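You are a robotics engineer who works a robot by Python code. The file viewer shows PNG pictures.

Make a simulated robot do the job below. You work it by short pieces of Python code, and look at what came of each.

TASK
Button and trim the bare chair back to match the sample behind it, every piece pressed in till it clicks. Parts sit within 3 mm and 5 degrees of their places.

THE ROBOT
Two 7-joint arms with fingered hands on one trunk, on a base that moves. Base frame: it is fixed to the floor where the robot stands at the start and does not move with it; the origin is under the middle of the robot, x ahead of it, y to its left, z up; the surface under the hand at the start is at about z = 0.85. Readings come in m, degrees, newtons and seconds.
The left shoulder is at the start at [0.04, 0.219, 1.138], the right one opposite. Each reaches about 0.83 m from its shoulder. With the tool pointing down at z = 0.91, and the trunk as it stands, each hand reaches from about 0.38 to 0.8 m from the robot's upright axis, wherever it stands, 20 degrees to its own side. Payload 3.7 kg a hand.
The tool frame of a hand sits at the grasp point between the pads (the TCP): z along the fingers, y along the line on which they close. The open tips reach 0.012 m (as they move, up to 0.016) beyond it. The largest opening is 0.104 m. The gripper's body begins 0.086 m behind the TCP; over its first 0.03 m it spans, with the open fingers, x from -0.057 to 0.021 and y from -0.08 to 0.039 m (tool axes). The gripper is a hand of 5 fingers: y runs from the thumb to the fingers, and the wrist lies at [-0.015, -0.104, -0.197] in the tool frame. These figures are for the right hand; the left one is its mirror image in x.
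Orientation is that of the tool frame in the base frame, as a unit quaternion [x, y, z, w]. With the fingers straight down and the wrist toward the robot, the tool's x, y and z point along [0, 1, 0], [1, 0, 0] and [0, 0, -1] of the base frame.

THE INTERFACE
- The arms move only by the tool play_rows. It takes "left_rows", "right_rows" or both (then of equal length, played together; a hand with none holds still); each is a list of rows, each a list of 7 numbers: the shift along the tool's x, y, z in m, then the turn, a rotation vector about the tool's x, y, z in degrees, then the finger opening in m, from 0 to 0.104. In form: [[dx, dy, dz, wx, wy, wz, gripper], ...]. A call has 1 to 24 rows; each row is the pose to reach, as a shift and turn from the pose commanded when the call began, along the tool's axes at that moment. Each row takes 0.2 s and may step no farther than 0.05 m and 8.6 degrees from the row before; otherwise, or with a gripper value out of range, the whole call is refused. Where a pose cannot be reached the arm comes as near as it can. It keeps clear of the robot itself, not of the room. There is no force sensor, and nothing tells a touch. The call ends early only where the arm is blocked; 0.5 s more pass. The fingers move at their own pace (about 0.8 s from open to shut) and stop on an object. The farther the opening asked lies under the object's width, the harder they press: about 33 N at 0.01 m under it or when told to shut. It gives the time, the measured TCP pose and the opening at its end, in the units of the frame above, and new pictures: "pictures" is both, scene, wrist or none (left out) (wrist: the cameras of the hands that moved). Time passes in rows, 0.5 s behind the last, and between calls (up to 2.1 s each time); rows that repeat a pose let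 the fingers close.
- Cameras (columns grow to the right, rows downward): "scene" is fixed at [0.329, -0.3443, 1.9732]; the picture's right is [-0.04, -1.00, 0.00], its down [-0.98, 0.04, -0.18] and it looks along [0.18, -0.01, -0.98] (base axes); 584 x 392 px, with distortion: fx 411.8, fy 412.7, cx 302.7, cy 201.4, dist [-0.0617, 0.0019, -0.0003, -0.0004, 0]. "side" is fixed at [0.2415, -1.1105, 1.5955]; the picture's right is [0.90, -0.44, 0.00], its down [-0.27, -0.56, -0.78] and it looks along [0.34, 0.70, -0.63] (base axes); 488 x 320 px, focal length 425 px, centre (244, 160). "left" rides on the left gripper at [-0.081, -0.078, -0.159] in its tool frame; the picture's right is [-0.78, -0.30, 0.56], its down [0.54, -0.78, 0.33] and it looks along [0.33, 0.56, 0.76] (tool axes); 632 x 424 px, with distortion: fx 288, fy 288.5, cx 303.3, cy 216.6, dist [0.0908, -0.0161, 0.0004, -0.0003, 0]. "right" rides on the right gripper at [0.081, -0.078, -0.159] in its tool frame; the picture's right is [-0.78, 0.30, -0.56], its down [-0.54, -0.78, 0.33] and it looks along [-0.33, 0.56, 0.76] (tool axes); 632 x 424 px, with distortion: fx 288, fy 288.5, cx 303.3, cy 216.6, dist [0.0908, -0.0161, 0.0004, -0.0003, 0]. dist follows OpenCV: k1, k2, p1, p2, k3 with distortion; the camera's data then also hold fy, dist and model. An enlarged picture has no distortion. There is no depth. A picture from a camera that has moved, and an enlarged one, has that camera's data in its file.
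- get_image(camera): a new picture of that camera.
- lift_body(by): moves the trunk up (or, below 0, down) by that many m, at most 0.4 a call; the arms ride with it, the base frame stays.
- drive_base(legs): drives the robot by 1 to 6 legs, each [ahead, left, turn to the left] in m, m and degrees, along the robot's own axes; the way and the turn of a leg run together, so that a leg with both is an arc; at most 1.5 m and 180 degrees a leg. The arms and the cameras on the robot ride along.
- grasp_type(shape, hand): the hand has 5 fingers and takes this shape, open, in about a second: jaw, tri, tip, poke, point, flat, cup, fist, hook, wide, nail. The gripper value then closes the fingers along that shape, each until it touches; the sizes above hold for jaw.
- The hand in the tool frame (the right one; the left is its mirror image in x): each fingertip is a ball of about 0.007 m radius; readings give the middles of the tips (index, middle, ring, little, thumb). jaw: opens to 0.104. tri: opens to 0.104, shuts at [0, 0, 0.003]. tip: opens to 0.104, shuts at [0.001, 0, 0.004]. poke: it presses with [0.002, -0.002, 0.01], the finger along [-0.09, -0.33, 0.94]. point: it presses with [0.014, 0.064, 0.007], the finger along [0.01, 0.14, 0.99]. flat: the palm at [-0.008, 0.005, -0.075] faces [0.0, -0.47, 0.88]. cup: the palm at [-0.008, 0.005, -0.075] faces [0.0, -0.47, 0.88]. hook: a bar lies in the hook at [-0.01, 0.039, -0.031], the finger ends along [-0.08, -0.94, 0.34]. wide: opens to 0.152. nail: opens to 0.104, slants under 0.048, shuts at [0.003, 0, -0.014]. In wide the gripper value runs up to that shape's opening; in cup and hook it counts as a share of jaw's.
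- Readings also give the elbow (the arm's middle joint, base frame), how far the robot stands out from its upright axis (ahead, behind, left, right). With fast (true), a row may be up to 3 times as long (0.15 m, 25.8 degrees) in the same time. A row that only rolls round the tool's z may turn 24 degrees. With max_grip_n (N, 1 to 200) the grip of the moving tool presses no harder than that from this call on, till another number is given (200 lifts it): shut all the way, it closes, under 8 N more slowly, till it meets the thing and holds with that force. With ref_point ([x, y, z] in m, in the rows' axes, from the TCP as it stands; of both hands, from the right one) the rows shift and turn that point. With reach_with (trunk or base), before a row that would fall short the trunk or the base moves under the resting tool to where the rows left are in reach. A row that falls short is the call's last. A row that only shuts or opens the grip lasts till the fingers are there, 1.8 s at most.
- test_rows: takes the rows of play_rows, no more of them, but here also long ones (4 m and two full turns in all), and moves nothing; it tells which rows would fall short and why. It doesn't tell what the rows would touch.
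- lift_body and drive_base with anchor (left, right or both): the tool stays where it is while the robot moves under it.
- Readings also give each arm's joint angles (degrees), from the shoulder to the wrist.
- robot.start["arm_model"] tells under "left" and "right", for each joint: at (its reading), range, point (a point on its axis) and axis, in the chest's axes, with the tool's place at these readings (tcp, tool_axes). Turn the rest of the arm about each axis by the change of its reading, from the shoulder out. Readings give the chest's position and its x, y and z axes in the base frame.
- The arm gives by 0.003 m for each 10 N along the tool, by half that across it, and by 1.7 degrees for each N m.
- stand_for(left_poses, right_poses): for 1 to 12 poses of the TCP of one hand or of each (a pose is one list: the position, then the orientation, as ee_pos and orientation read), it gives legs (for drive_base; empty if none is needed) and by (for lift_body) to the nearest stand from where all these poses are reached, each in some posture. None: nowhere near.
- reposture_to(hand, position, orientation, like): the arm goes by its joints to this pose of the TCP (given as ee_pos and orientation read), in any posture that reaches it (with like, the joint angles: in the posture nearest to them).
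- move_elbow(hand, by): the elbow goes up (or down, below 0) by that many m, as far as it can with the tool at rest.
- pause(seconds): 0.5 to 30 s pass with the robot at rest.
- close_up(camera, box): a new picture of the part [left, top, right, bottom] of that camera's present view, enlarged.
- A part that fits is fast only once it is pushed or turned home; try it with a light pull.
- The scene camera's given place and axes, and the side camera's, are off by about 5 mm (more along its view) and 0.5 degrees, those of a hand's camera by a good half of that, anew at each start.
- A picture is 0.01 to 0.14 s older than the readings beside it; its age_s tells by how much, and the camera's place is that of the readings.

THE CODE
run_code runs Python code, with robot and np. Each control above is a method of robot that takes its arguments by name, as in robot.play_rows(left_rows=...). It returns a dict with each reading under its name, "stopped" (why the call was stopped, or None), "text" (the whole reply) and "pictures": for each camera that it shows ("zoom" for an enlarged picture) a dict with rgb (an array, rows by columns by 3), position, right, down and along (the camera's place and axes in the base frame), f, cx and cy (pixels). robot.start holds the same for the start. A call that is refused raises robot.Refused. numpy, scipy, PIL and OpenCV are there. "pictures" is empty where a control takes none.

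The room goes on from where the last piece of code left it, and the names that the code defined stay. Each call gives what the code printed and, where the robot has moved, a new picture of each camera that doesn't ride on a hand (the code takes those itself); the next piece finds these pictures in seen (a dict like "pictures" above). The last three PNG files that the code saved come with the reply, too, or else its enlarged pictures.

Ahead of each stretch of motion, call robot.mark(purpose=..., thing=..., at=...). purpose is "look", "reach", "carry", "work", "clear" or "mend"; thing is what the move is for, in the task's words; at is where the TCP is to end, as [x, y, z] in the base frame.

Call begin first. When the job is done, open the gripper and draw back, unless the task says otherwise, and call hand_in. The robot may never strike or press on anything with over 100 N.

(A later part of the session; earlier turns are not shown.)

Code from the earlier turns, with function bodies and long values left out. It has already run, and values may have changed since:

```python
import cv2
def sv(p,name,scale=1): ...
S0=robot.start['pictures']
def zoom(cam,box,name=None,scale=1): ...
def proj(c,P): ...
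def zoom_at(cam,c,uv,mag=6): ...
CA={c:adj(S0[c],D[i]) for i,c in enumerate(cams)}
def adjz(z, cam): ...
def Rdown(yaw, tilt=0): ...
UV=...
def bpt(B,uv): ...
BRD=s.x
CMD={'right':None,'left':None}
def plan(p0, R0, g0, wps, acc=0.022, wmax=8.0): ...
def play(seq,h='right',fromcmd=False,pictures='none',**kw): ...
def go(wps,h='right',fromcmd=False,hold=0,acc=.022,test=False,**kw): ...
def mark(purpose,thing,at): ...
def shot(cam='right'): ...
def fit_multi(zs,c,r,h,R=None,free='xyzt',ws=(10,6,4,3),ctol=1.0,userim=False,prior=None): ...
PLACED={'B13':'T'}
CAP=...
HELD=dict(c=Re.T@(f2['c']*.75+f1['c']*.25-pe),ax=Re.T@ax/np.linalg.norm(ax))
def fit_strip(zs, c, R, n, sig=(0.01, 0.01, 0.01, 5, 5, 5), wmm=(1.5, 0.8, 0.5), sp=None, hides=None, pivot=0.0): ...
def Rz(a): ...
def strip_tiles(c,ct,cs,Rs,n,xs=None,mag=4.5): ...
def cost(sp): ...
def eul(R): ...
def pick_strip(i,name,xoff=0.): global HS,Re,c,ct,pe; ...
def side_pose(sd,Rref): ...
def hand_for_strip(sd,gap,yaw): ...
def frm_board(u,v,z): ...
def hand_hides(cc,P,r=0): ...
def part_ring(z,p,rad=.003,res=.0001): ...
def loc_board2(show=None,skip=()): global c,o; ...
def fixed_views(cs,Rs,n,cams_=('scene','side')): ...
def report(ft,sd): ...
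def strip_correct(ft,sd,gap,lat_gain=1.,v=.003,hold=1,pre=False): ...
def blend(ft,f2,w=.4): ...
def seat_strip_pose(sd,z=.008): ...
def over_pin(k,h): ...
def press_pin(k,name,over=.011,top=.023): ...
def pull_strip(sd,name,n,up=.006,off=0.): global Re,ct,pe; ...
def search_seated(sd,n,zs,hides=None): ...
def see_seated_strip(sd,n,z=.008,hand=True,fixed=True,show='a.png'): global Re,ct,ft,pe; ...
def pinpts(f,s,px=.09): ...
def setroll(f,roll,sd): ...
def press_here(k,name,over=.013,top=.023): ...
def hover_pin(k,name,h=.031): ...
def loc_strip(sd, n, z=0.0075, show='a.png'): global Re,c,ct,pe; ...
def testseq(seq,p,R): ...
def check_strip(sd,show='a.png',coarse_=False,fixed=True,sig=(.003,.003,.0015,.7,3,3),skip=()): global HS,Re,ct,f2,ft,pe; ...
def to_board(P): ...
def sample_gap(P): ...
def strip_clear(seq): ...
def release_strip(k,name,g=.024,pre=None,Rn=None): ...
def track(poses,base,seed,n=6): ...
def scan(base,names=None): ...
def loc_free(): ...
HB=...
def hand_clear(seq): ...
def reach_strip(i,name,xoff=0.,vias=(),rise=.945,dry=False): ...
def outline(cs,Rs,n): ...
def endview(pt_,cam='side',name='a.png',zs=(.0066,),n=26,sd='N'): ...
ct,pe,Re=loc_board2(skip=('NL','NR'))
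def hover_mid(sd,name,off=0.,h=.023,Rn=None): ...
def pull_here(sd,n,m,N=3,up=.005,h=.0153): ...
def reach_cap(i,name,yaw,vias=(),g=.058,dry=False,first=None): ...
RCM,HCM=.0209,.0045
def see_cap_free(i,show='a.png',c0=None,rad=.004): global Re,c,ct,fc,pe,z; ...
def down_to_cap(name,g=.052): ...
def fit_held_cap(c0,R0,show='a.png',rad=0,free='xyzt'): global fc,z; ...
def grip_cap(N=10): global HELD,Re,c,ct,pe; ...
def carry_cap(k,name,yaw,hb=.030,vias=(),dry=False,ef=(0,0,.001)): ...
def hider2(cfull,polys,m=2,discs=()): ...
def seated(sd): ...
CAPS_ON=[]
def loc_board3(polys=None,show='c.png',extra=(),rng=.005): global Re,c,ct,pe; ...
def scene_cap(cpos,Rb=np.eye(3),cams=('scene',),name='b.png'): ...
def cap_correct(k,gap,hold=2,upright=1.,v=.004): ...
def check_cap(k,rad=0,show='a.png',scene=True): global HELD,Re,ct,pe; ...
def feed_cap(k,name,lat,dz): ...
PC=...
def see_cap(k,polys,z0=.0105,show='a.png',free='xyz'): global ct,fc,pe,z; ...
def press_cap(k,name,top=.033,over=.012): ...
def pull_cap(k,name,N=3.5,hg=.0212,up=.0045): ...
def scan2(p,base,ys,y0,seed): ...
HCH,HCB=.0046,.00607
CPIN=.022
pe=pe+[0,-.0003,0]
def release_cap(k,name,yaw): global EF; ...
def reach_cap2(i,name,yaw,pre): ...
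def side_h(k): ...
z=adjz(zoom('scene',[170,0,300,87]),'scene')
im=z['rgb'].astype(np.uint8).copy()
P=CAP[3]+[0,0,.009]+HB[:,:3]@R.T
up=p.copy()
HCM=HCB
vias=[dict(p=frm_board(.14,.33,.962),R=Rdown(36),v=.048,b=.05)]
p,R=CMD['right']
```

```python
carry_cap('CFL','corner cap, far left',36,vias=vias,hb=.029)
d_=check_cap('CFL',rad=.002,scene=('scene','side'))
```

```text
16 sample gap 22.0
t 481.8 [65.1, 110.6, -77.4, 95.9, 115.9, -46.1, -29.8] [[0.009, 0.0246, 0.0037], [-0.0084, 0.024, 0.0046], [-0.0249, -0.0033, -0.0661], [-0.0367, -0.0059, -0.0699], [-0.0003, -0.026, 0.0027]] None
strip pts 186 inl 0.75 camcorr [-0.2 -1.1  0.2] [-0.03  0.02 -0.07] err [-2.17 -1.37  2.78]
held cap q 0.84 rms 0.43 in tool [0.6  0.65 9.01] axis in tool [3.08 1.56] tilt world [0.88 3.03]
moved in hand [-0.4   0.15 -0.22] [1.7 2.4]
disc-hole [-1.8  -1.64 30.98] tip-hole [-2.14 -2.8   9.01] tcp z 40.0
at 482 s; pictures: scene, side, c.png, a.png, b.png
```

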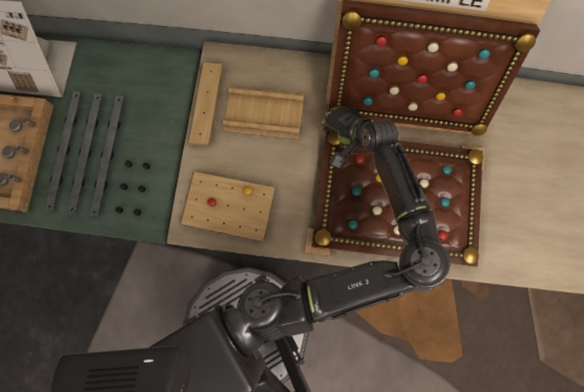

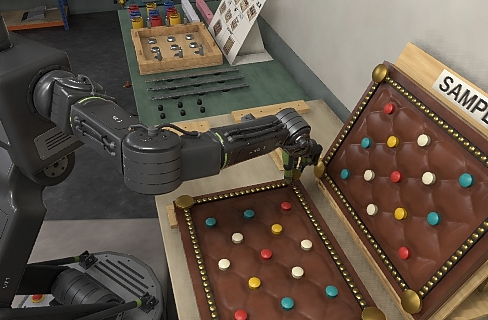

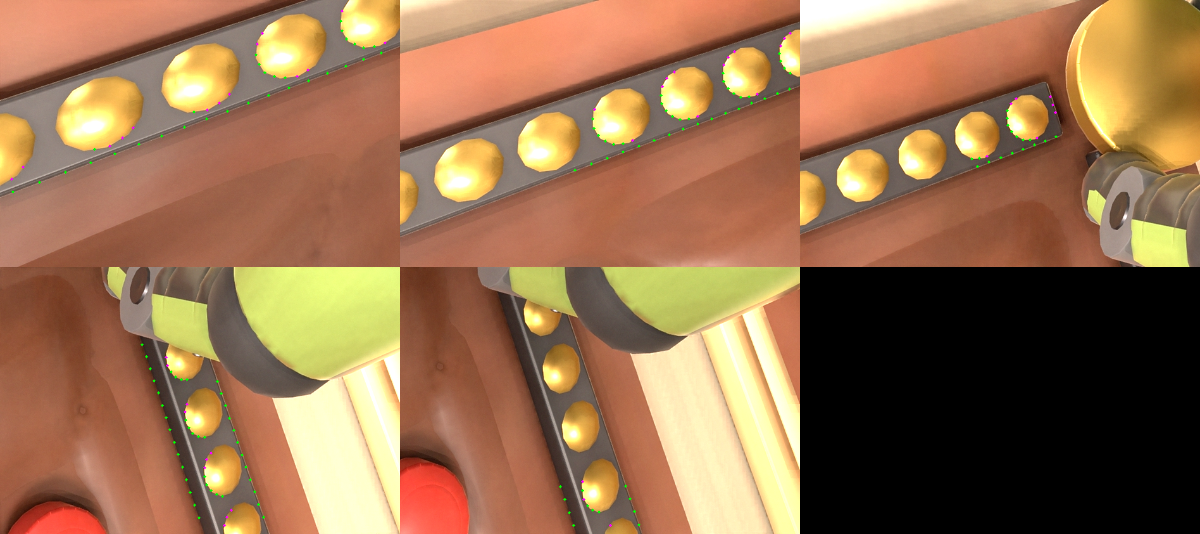

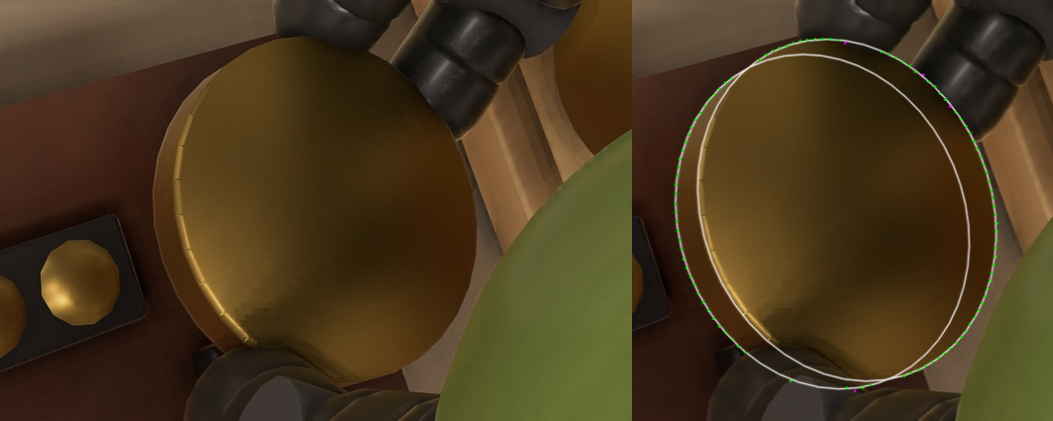

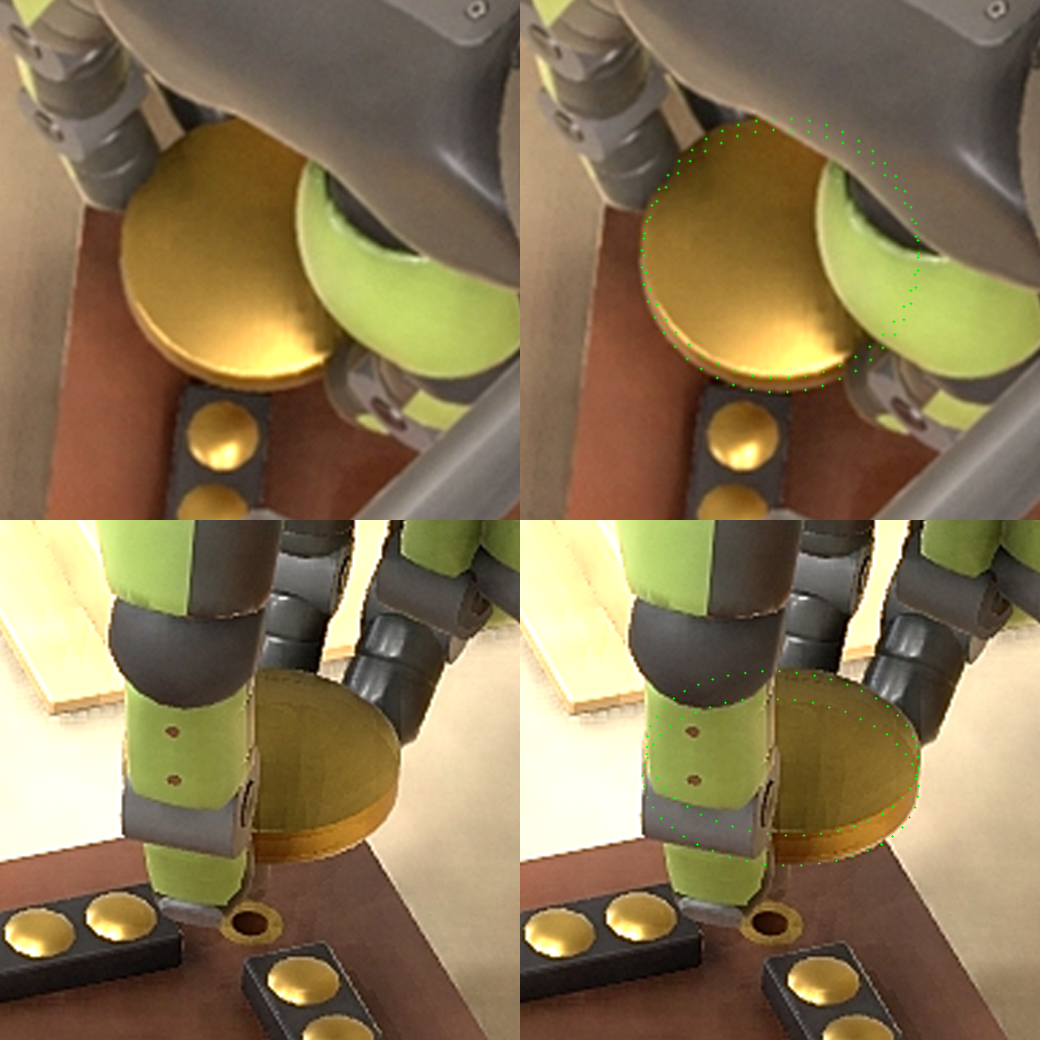

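```python
cap_correct('CFL',.002,upright=1.)
d_=check_cap('CFL',scene=('scene','side'),show=None)
```

```text
move [ 1.66  1.17 -7.04]
t 483.5
strip pts 177 inl 0.76 camcorr [ 0.5 -0.3  0.3] [-0.01 -0.01 -0.04] err [-0.77 -0.99  2.22]
held cap q 0.84 rms 0.41 in tool [0.62 0.21 9.07] axis in tool [1.56 0.96] tilt world [ 0.55 -1.79]
moved in hand [ 0.02 -0.44  0.06] [-1.53 -0.6 ]
disc-hole [ 1.01  0.18 23.37] tip-hole [0.8  0.86 1.39] tcp z 32.4
at 484 s; pictures: scene, side, c.png, b.png
```

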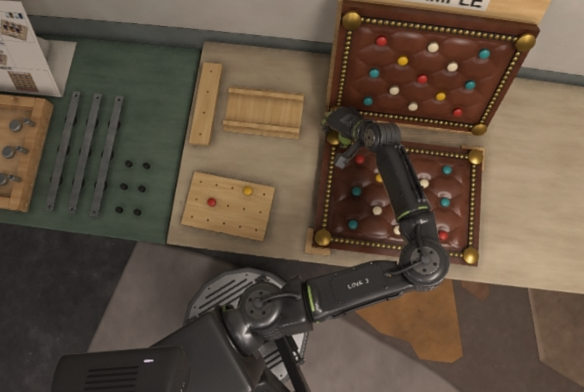

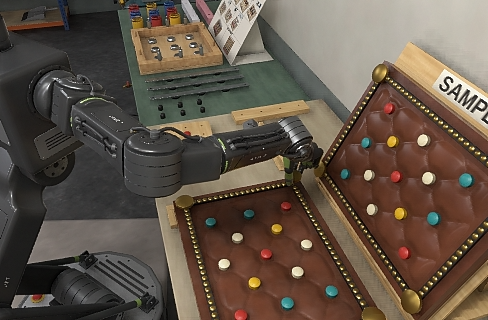

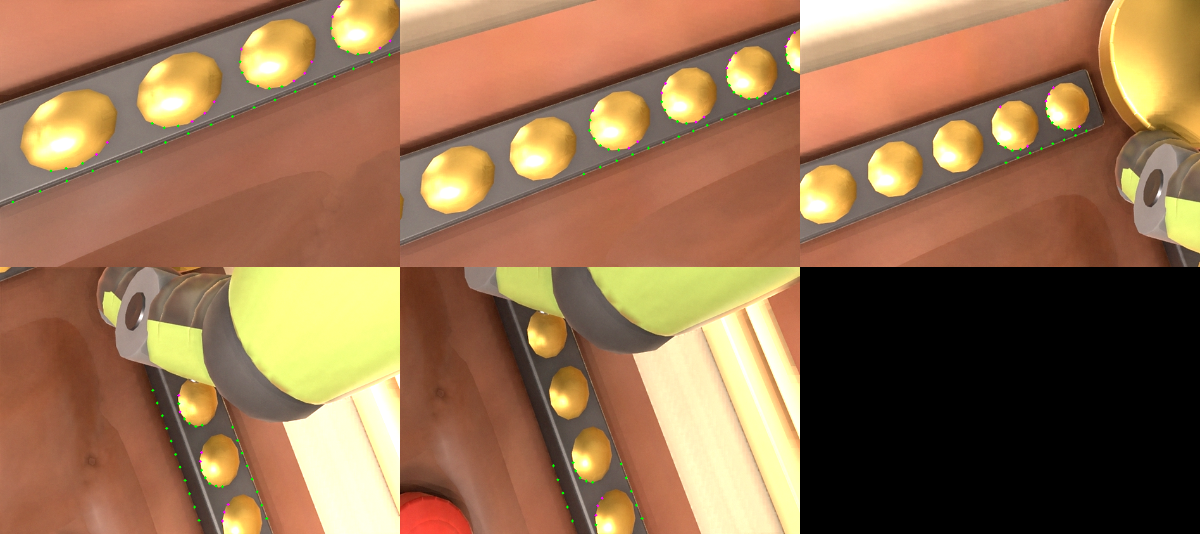

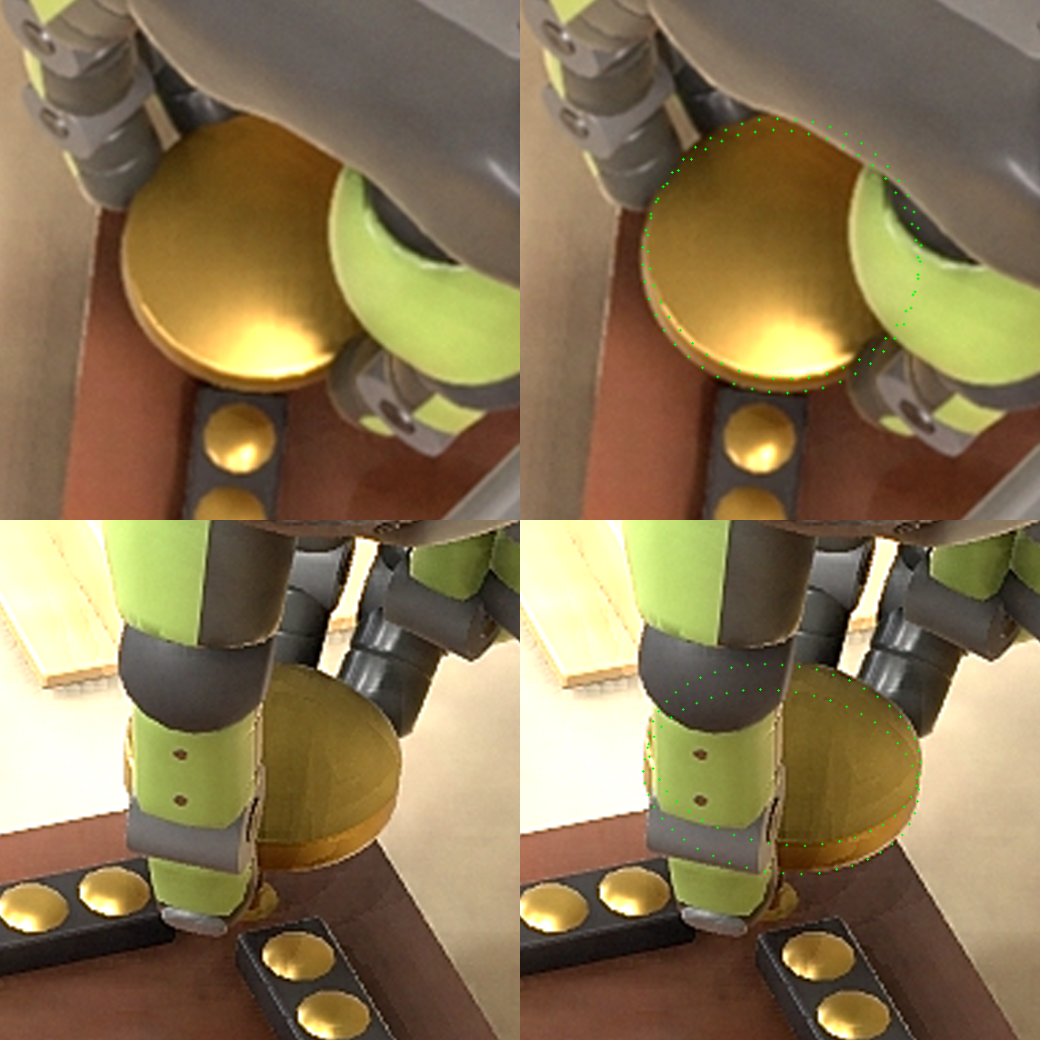

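```python
h=bpt(BRD,UV['CFL']); zs=[z]+[adjz(zoom_at(cam,S0[cam],proj(CA[cam],fc['c'])[0]),cam) for cam in ('scene','side')]
fm=fit_multi(zs,fc['c'],RCM,HCM,R=fc['R'],free='xyzt',ws=(4,3,2)); tip=fm[0]['c']-fm[0]['R'][:,2]*CPIN-h
print([round(f['q'],2) for f in fm],((fm[0]['c']-h)*1000).round(2),(tip*1000).round(2),np.degrees(fm[0]['R'][:2,2]).round(2))
lat=-(tip[:2]+d_[:2])/2; assert np.linalg.norm(lat)<.0018
p,R=CMD['right']; d=np.r_[lat,-.0088]; mark('carry','corner cap, far left',pe+d)
r=play([(p+np.r_[lat,0],R,0.)]+plan(p+np.r_[lat,0],R,0.,[dict(p=p+d,v=.0025)])+[(p+d,R,0.)],fromcmd=True); print(r['time_s'])
d_=check_cap('CFL',scene=('side',))
```

```text
[np.float64(0.86), np.float64(0.67), np.float64(0.6)] [ 0.9   0.2  23.54] [0.63 0.86 1.55] [ 0.71 -1.71]
485.0
strip pts 169 inl 0.79 camcorr [ 1.  -0.  -0.7] [-0.   -0.01 -0.04] err [-0.69 -1.16  1.66]
held cap q 0.81 rms 0.36 in tool [ 1.57 -0.15  8.69] axis in tool [1.47 0.68] tilt world [ 0.37 -2.07]
moved in hand [ 0.95 -0.36 -0.38] [-0.08 -0.28]
disc-hole [-0.46 -0.32 14.44] tip-hole [-0.6   0.47 -7.54] tcp z 23.0
at 485 s; pictures: scene, side, c.png, a.png, b.png
```

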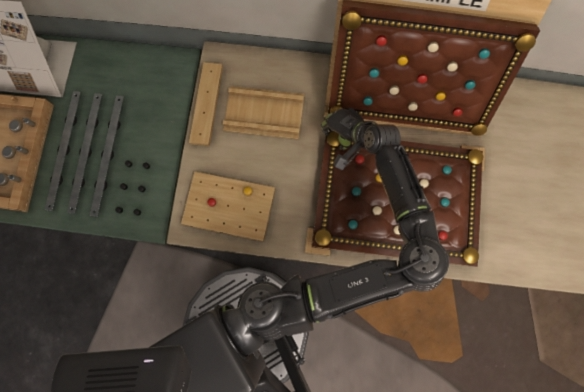

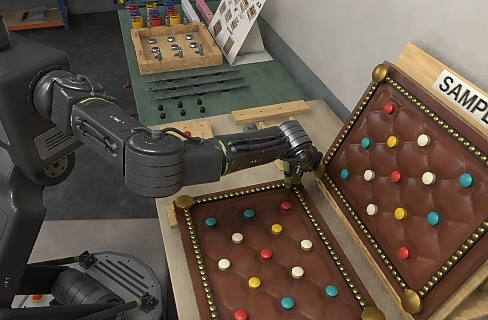

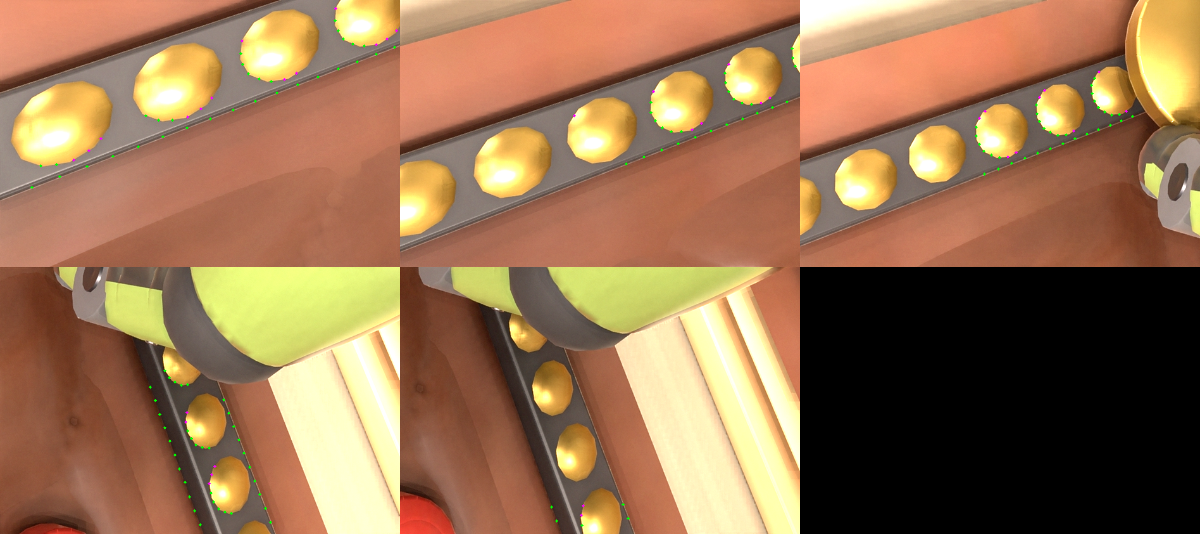

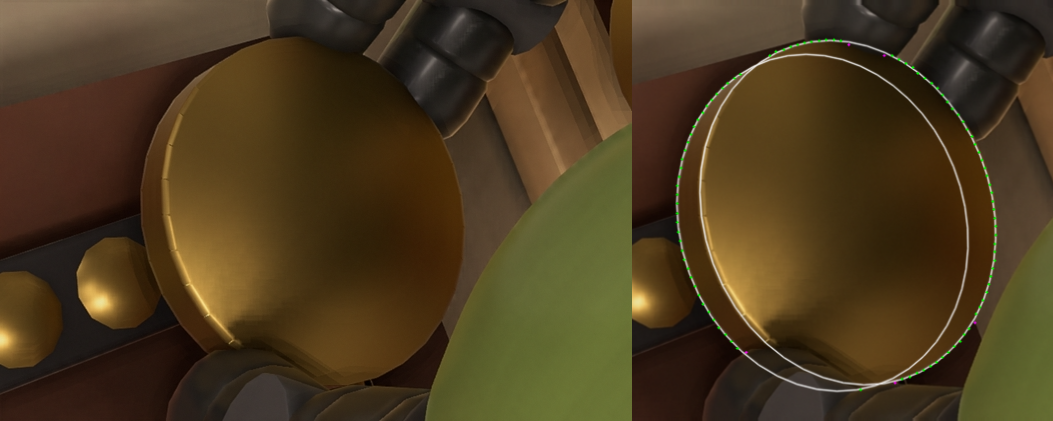

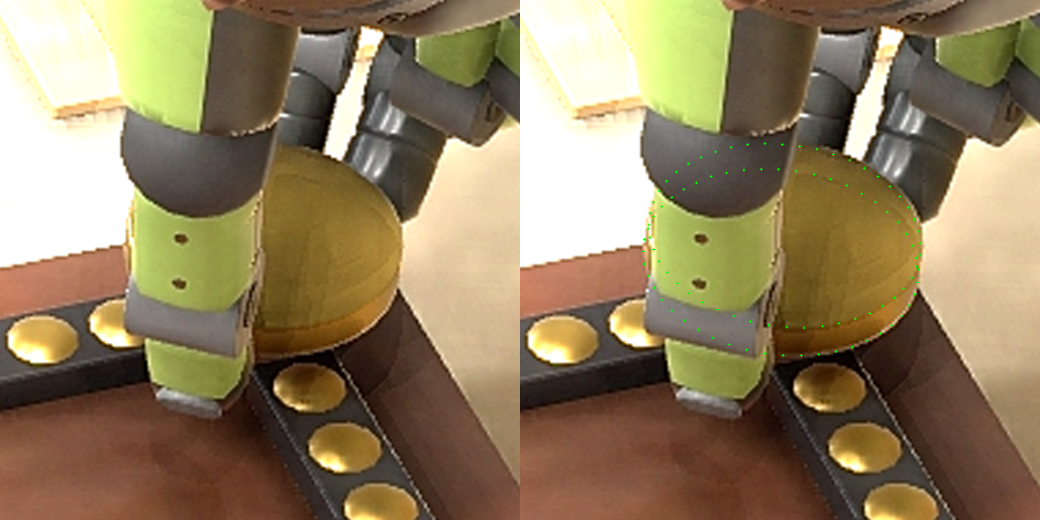

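```python
release_cap('CFL','corner cap, far left',36)
see_cap('CFL',[PC],z0=.0115,show=None); side_h('CFL')
assert np.linalg.norm((fc['c']-bpt(BRD,UV['CFL']))[:2])<.0025
press_cap('CFL','corner cap, far left',top=.0345,over=.0125)
see_cap('CFL',[PC],z0=.010); side_h('CFL')
```

```text
t 487.9 [[0.008, 0.0078, 0.005], [-0.0088, 0.01, 0.0036], [-0.0247, -0.0071, -0.056], [-0.0369, -0.0081, -0.0616], [0.0005, -0.0119, 0.003]]
strip pts 192 inl 0.81 camcorr [ 1.   0.1 -0.3] [ 0.01 -0.02 -0.09] err [-0.74 -0.33  1.87]
cap q 0.58 rms 0.41 disc-hole [ 0.18 -0.33 10.5 ] on axis [-0.05 -0.29 10.89] tcp-hole [-0.5  0.5 41.2]
  side cam: on axis [ 0.09 -0.07 10.48] q 0.88
pressed 489.7 [[0.0078, 0.0031, 0.005], [-0.0081, 0.0007, 0.0021], [-0.0253, -0.0057, -0.065], [-0.0373, -0.0056, -0.0704], [0.0, -0.0035, 0.0025]]
strip pts 191 inl 0.81 camcorr [ 0.3 -0.1 -0.4] [-0.01  0.01 -0.02] err [-0.36  0.58 14.75]
cap q 0.68 rms 0.39 disc-hole [-0.21 -0.04 10.39] on axis [-1.000e-02 -8.000e-02  1.007e+01] tcp-hole [-0.   0.6 34.9]
  side cam: on axis [ 0.05 -0.03  9.6 ] q 0.68
at 490 s; pictures: scene, side, c.png, a.png
```

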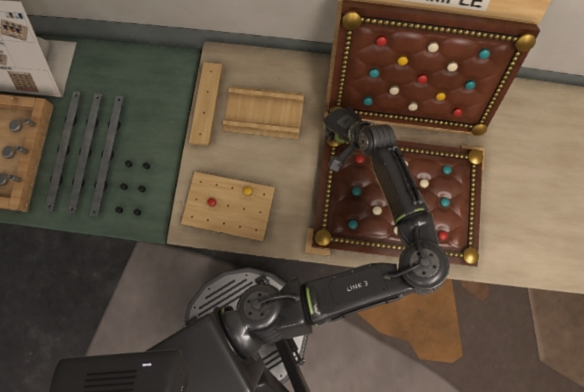

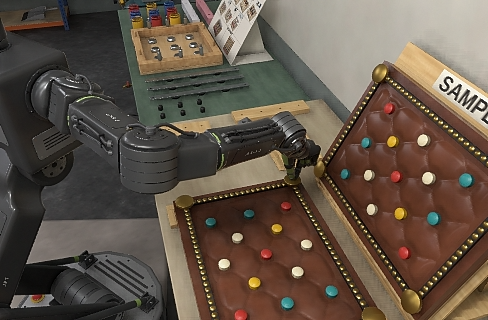

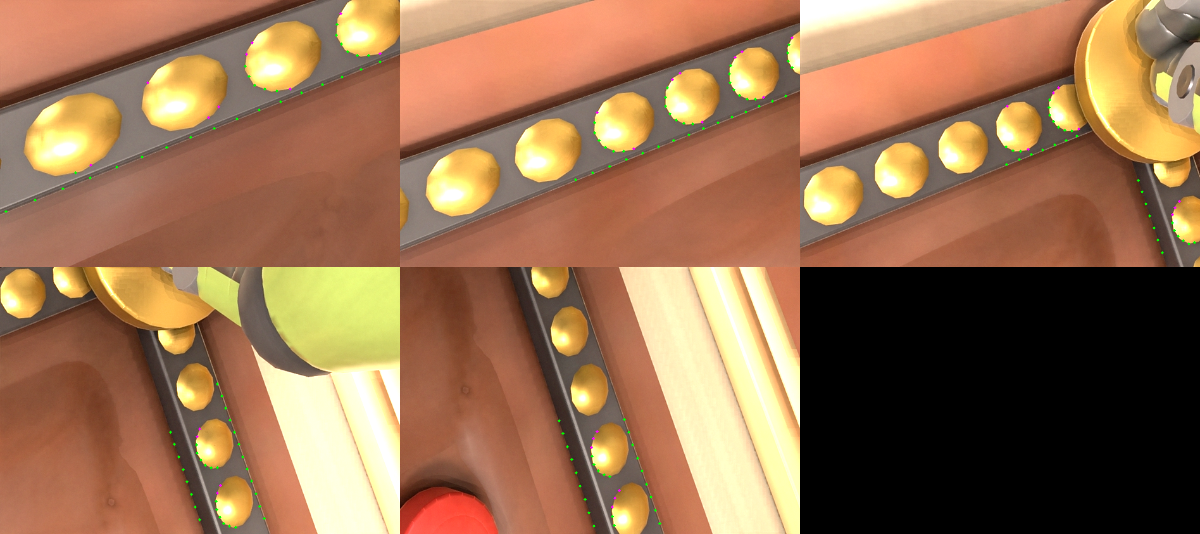

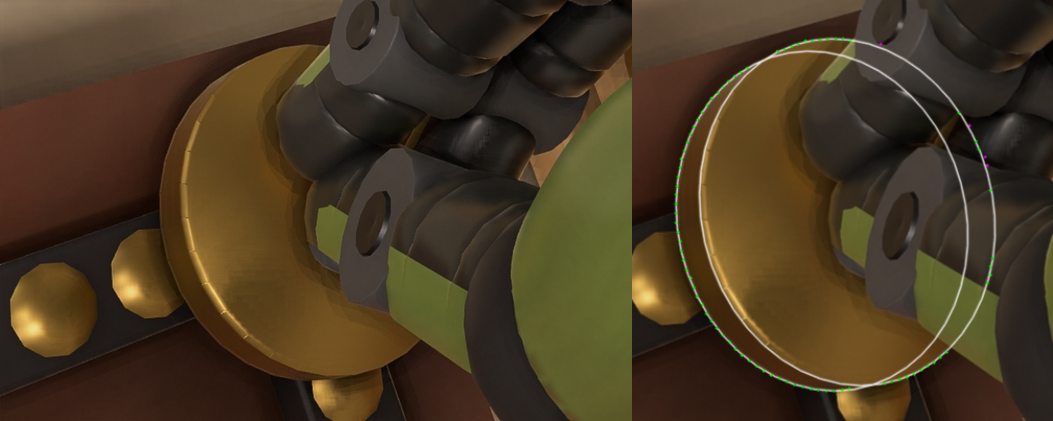

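```python
EF=np.array([-.0005,0,.0018])
pull_cap('CFL','corner cap, far left'); side_h('CFL')
```

```text
gripped 493.9 [[0.0088, 0.0258, 0.0041], [-0.0097, 0.0247, 0.0037], [0.0002, -0.0274, 0.0029]]
strip pts 167 inl 0.79 camcorr [ 0.4 -0.6  0.8] [-0.04 -0.02 -0.05] err [-0.39  0.04  2.58]
cap q 0.74 rms 0.63 disc-hole [ 0.37 -0.12  9.24] on axis [-0.01 -0.06  9.81] tcp-hole [-0.5 -0.2 22. ]
pulled 495.2 [[0.0086, 0.0236, 0.0039], [-0.0094, 0.0246, 0.0039], [-0.0007, -0.0247, 0.0024]]
strip pts 164 inl 0.79 camcorr [ 0.9  0.4 -0.4] [ 0.01 -0.01 -0.06] err [-0.7   0.1   3.14]
cap q 0.72 rms 0.58 disc-hole [ 0.34 -0.09  9.37] on axis [-0.01 -0.03  9.9 ] tcp-hole [-0.8 -0.2 27. ]
  side cam: on axis [-0.13  0.09  9.43] q 0.68
at 495 s; pictures: scene, side, c.png, a.png
```

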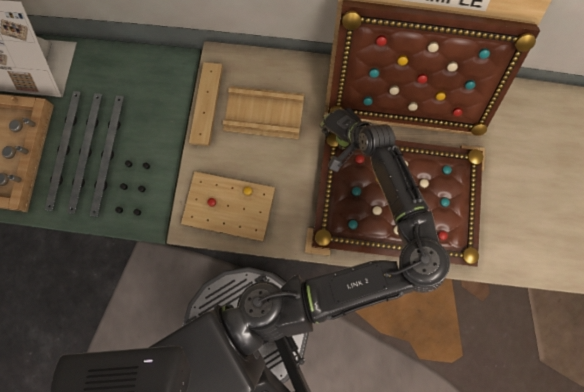

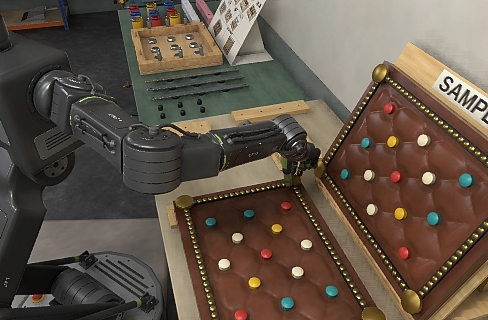

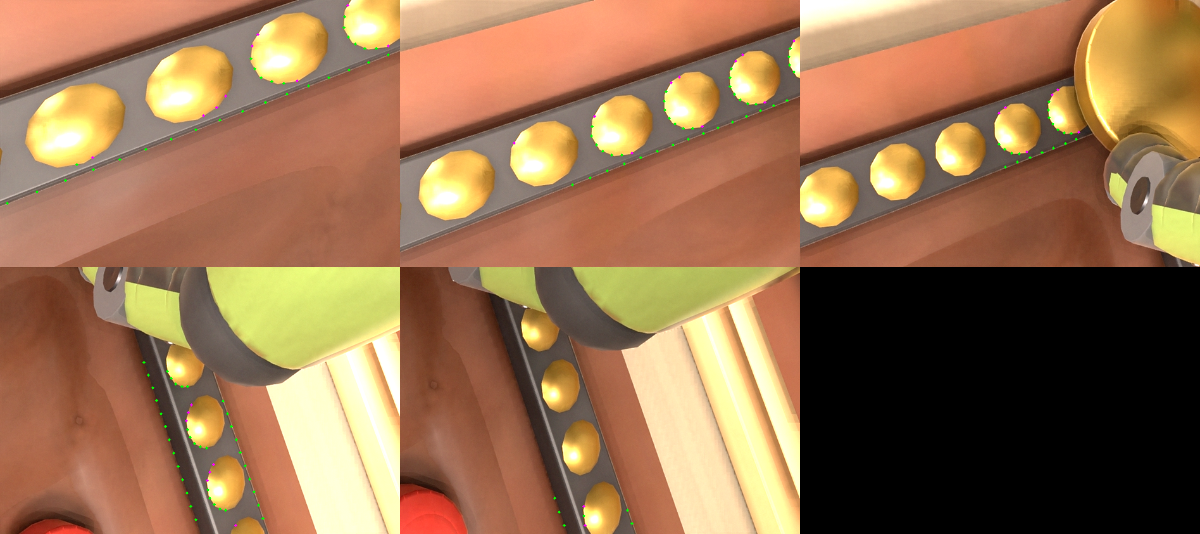

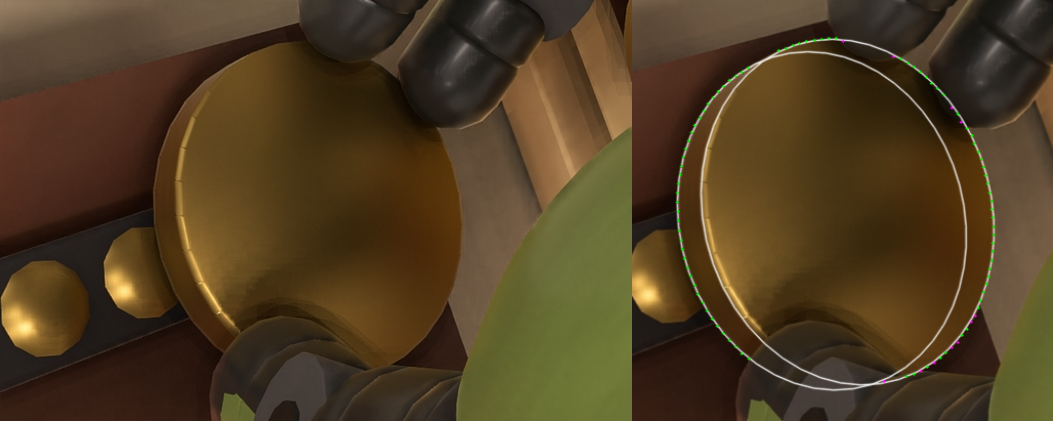

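```python
CAPS_ON.append('CFL'); PLACED['CFL']='C'
p,R=CMD['right']; up=p.copy(); up[2]=.96
wps=[dict(p=p+[0,0,.003],g=.054,v=.003,b=.0015),dict(p=up,v=.02,b=.025),dict(p=np.array([.64,-.13,1.02]),R=Rdown(45),g=.1,v=.048)]
seq=plan(p,R,0.,wps); print(hand_clear(seq).min()); testseq(seq,p,R)
mark('clear','chair back',wps[-1]['p']); r=go(wps,fromcmd=True,hold=1,max_grip_n=200); print(r['time_s'],r['stopped'],r['right_joint angles'])
z=zoom('scene',[290,0,560,275]); sv(z['rgb'],'a.png',2.0)
z=zoom('side',[160,40,488,320]); sv(z['rgb'],'b.png',2.0)
```

```text
0.02112488610494112
498.4 None [66.4, 72.2, -45.6, 123.0, 76.3, -80.5, 31.2]
at 498 s; pictures: scene, side, a.png, b.png
```

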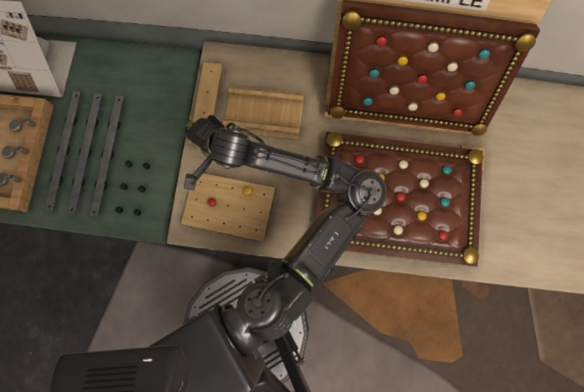

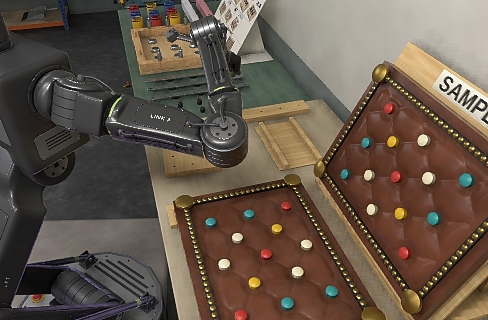

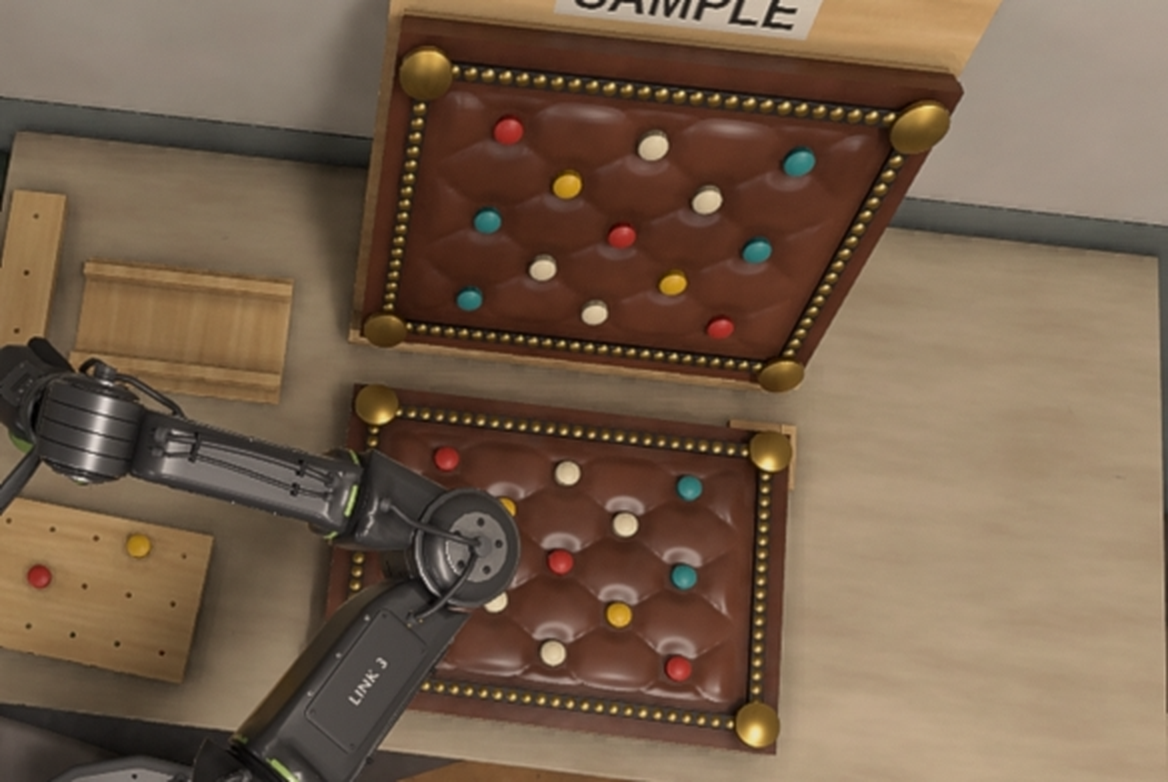

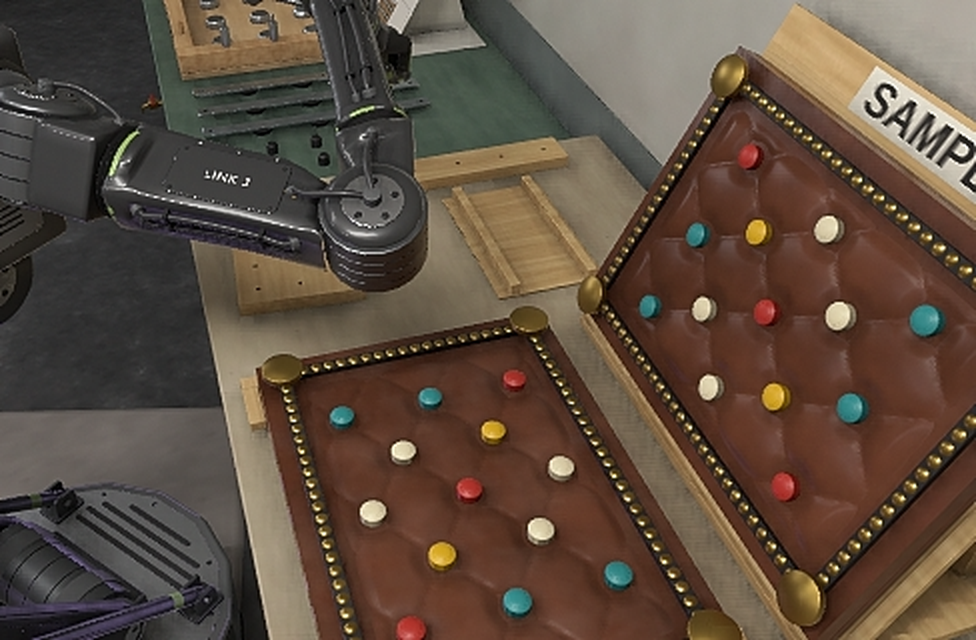

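```python
ims=[]
for k in UV:
    if k[0] not in 'BC': continue
    h=bpt(BRD,UV[k]); r_,h_,z0=(.01145,.0072,.00138) if k[0]=='B' else (RCM,HCB,.0097); out=[]
    for cam in ('side','scene'):
        uv=proj(CA[cam],h+[0,0,z0+.003])[0]; H,W=S0[cam]['rgb'].shape[:2]
        if not(8<uv[0]<W-8 and 6<uv[1]<H-6): continue
        z=adjz(zoom_at(cam,S0[cam],uv),cam)
        try:
            f=fit_multi([z],h+[0,0,z0],r_,h_,free='xy',userim=False,ws=(4,3,2))[0]
        except Exception as ex: continue
        if f['q']<.45: continue
        d=f['c']-z['position']; t=((h-z['position'])[:2]@d[:2])/(d[:2]@d[:2]); p=z['position']+d*t-h
        out.append('%s off %s'%(cam,((f['c']-h)[:2]*1000).round(1))+(' h %.1f'%(p[2]*1000) if cam=='side' else '')+' q%.2f'%f['q'])
    print(k,PLACED[k],' | '.join(out))
for sd,n in (('L',18),('R',18),('F',26),('N',26)):
    m,Rt,_=side_pose(sd,np.eye(3) if sd in 'LR' else Rz(-90)); cs=m+[0,0,.0067]
    f=fit_strip(fixed_views(cs,Rt,n),cs,Rt,n,sig=(.001,.001,.002,.1,.5,.5),wmm=(1.2,1,.8)); px=.09 if n==18 else .12
    print(sd,'q %.2f'%f['q'],[((Rt.T@(f['c']+f['R']@[s*px,0,0]-(m+Rt@[s*px,0,0])))*1000).round(2).tolist() for s in (-1,1)])
a=S0['scene']['rgb'].astype(np.uint8); b=shot('scene')['rgb'].astype(np.uint8); sv(np.vstack([a[:300],b[:300]]),'a.png',1.6)
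```

```text
CFL C side off [-0.  -0.2] h 9.6 q0.93 | scene off [0.3 0.2] q0.93
CFR C scene off [0.2 0.3] q0.90
CNL C side off [ 0.1 -0.4] h 9.3 q0.94
CNR C scene off [ 0.5 -0.5] q0.95
B11 R side off [-0.2 -0.1] h 1.2 q1.00 | scene off [ 0.4 -0.1] q1.00
B12 W side off [0.2 0.5] h 2.0 q1.00 | scene off [ 0.1 -0.2] q1.00
B13 T side off [0.2 0.6] h 2.2 q1.00 | scene off [ 0.2 -0.3] q1.00
B21 Y side off [0.2 0.5] h 1.9 q1.00
B22 W side off [0.2 0.5] h 2.0 q1.00 | scene off [ 0.2 -0.3] q1.00
B31 T side off [0.1 0.5] h 1.9 q0.98 | scene off [1.6 1.9] q0.51
B32 R side off [0.  0.3] h 1.7 q1.00 | scene off [ 0.5 -0.6] q1.00
B33 T side off [0.2 0.6] h 2.2 q1.00 | scene off [ 0.3 -0.5] q1.00
B41 W side off [0.1 0.4] h 1.8 q1.00 | scene off [ 0.1 -0.3] q0.56
B42 Y side off [0.2 0.5] h 2.1 q1.00 | scene off [ 0.4 -0.7] q1.00
B51 T side off [0.1 0.5] h 1.9 q0.97
B52 W side off [0.1 0.5] h 2.0 q1.00 | scene off [ 0.3 -0.4] q1.00
B53 R scene off [ 0.3 -0.5] q0.96
L q 0.57 [[-0.16, -0.07, 6.92], [-0.16, -0.17, 6.73]]
R q 0.76 [[0.18, -0.04, 6.83], [0.18, 0.88, 6.67]]
F q 0.87 [[-0.21, -0.3, 6.76], [-0.21, 0.55, 6.5]]
N q 0.57 [[-0.21, -0.03, 6.59], [-0.21, -0.12, 6.52]]
at 498 s; pictures: a.png
```

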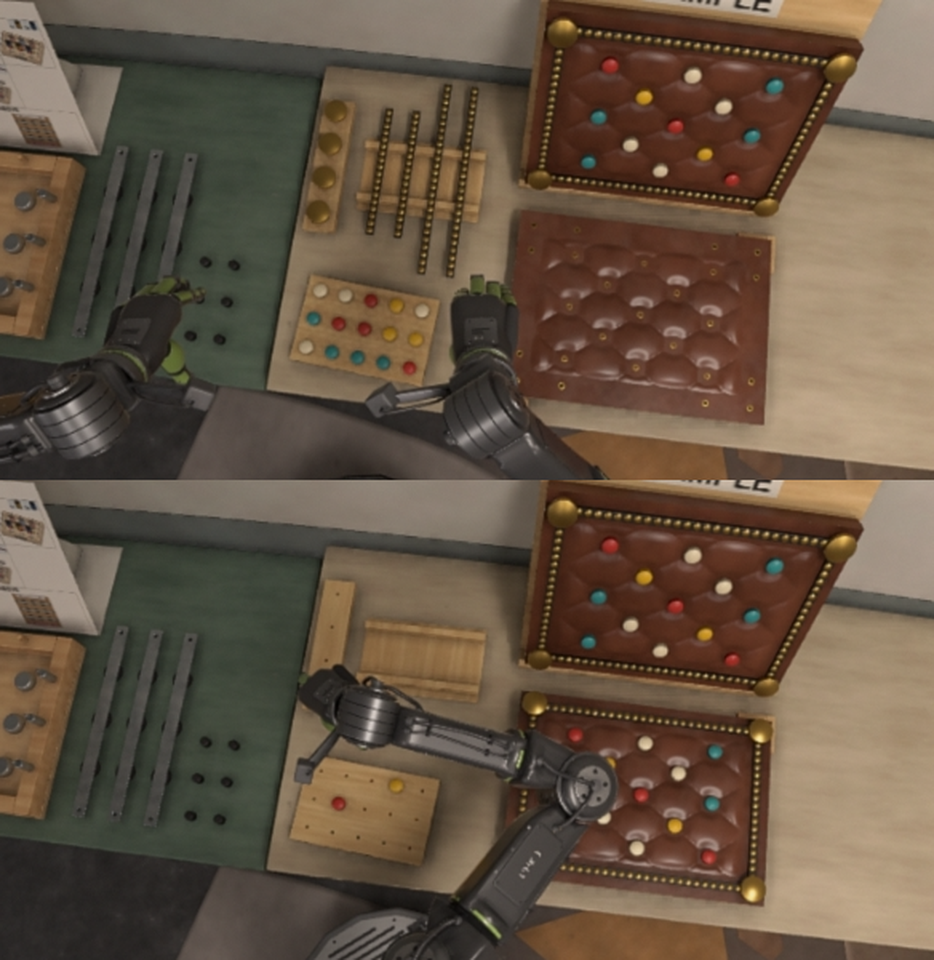

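Request:
hand_in()

```text
Handed in.
```

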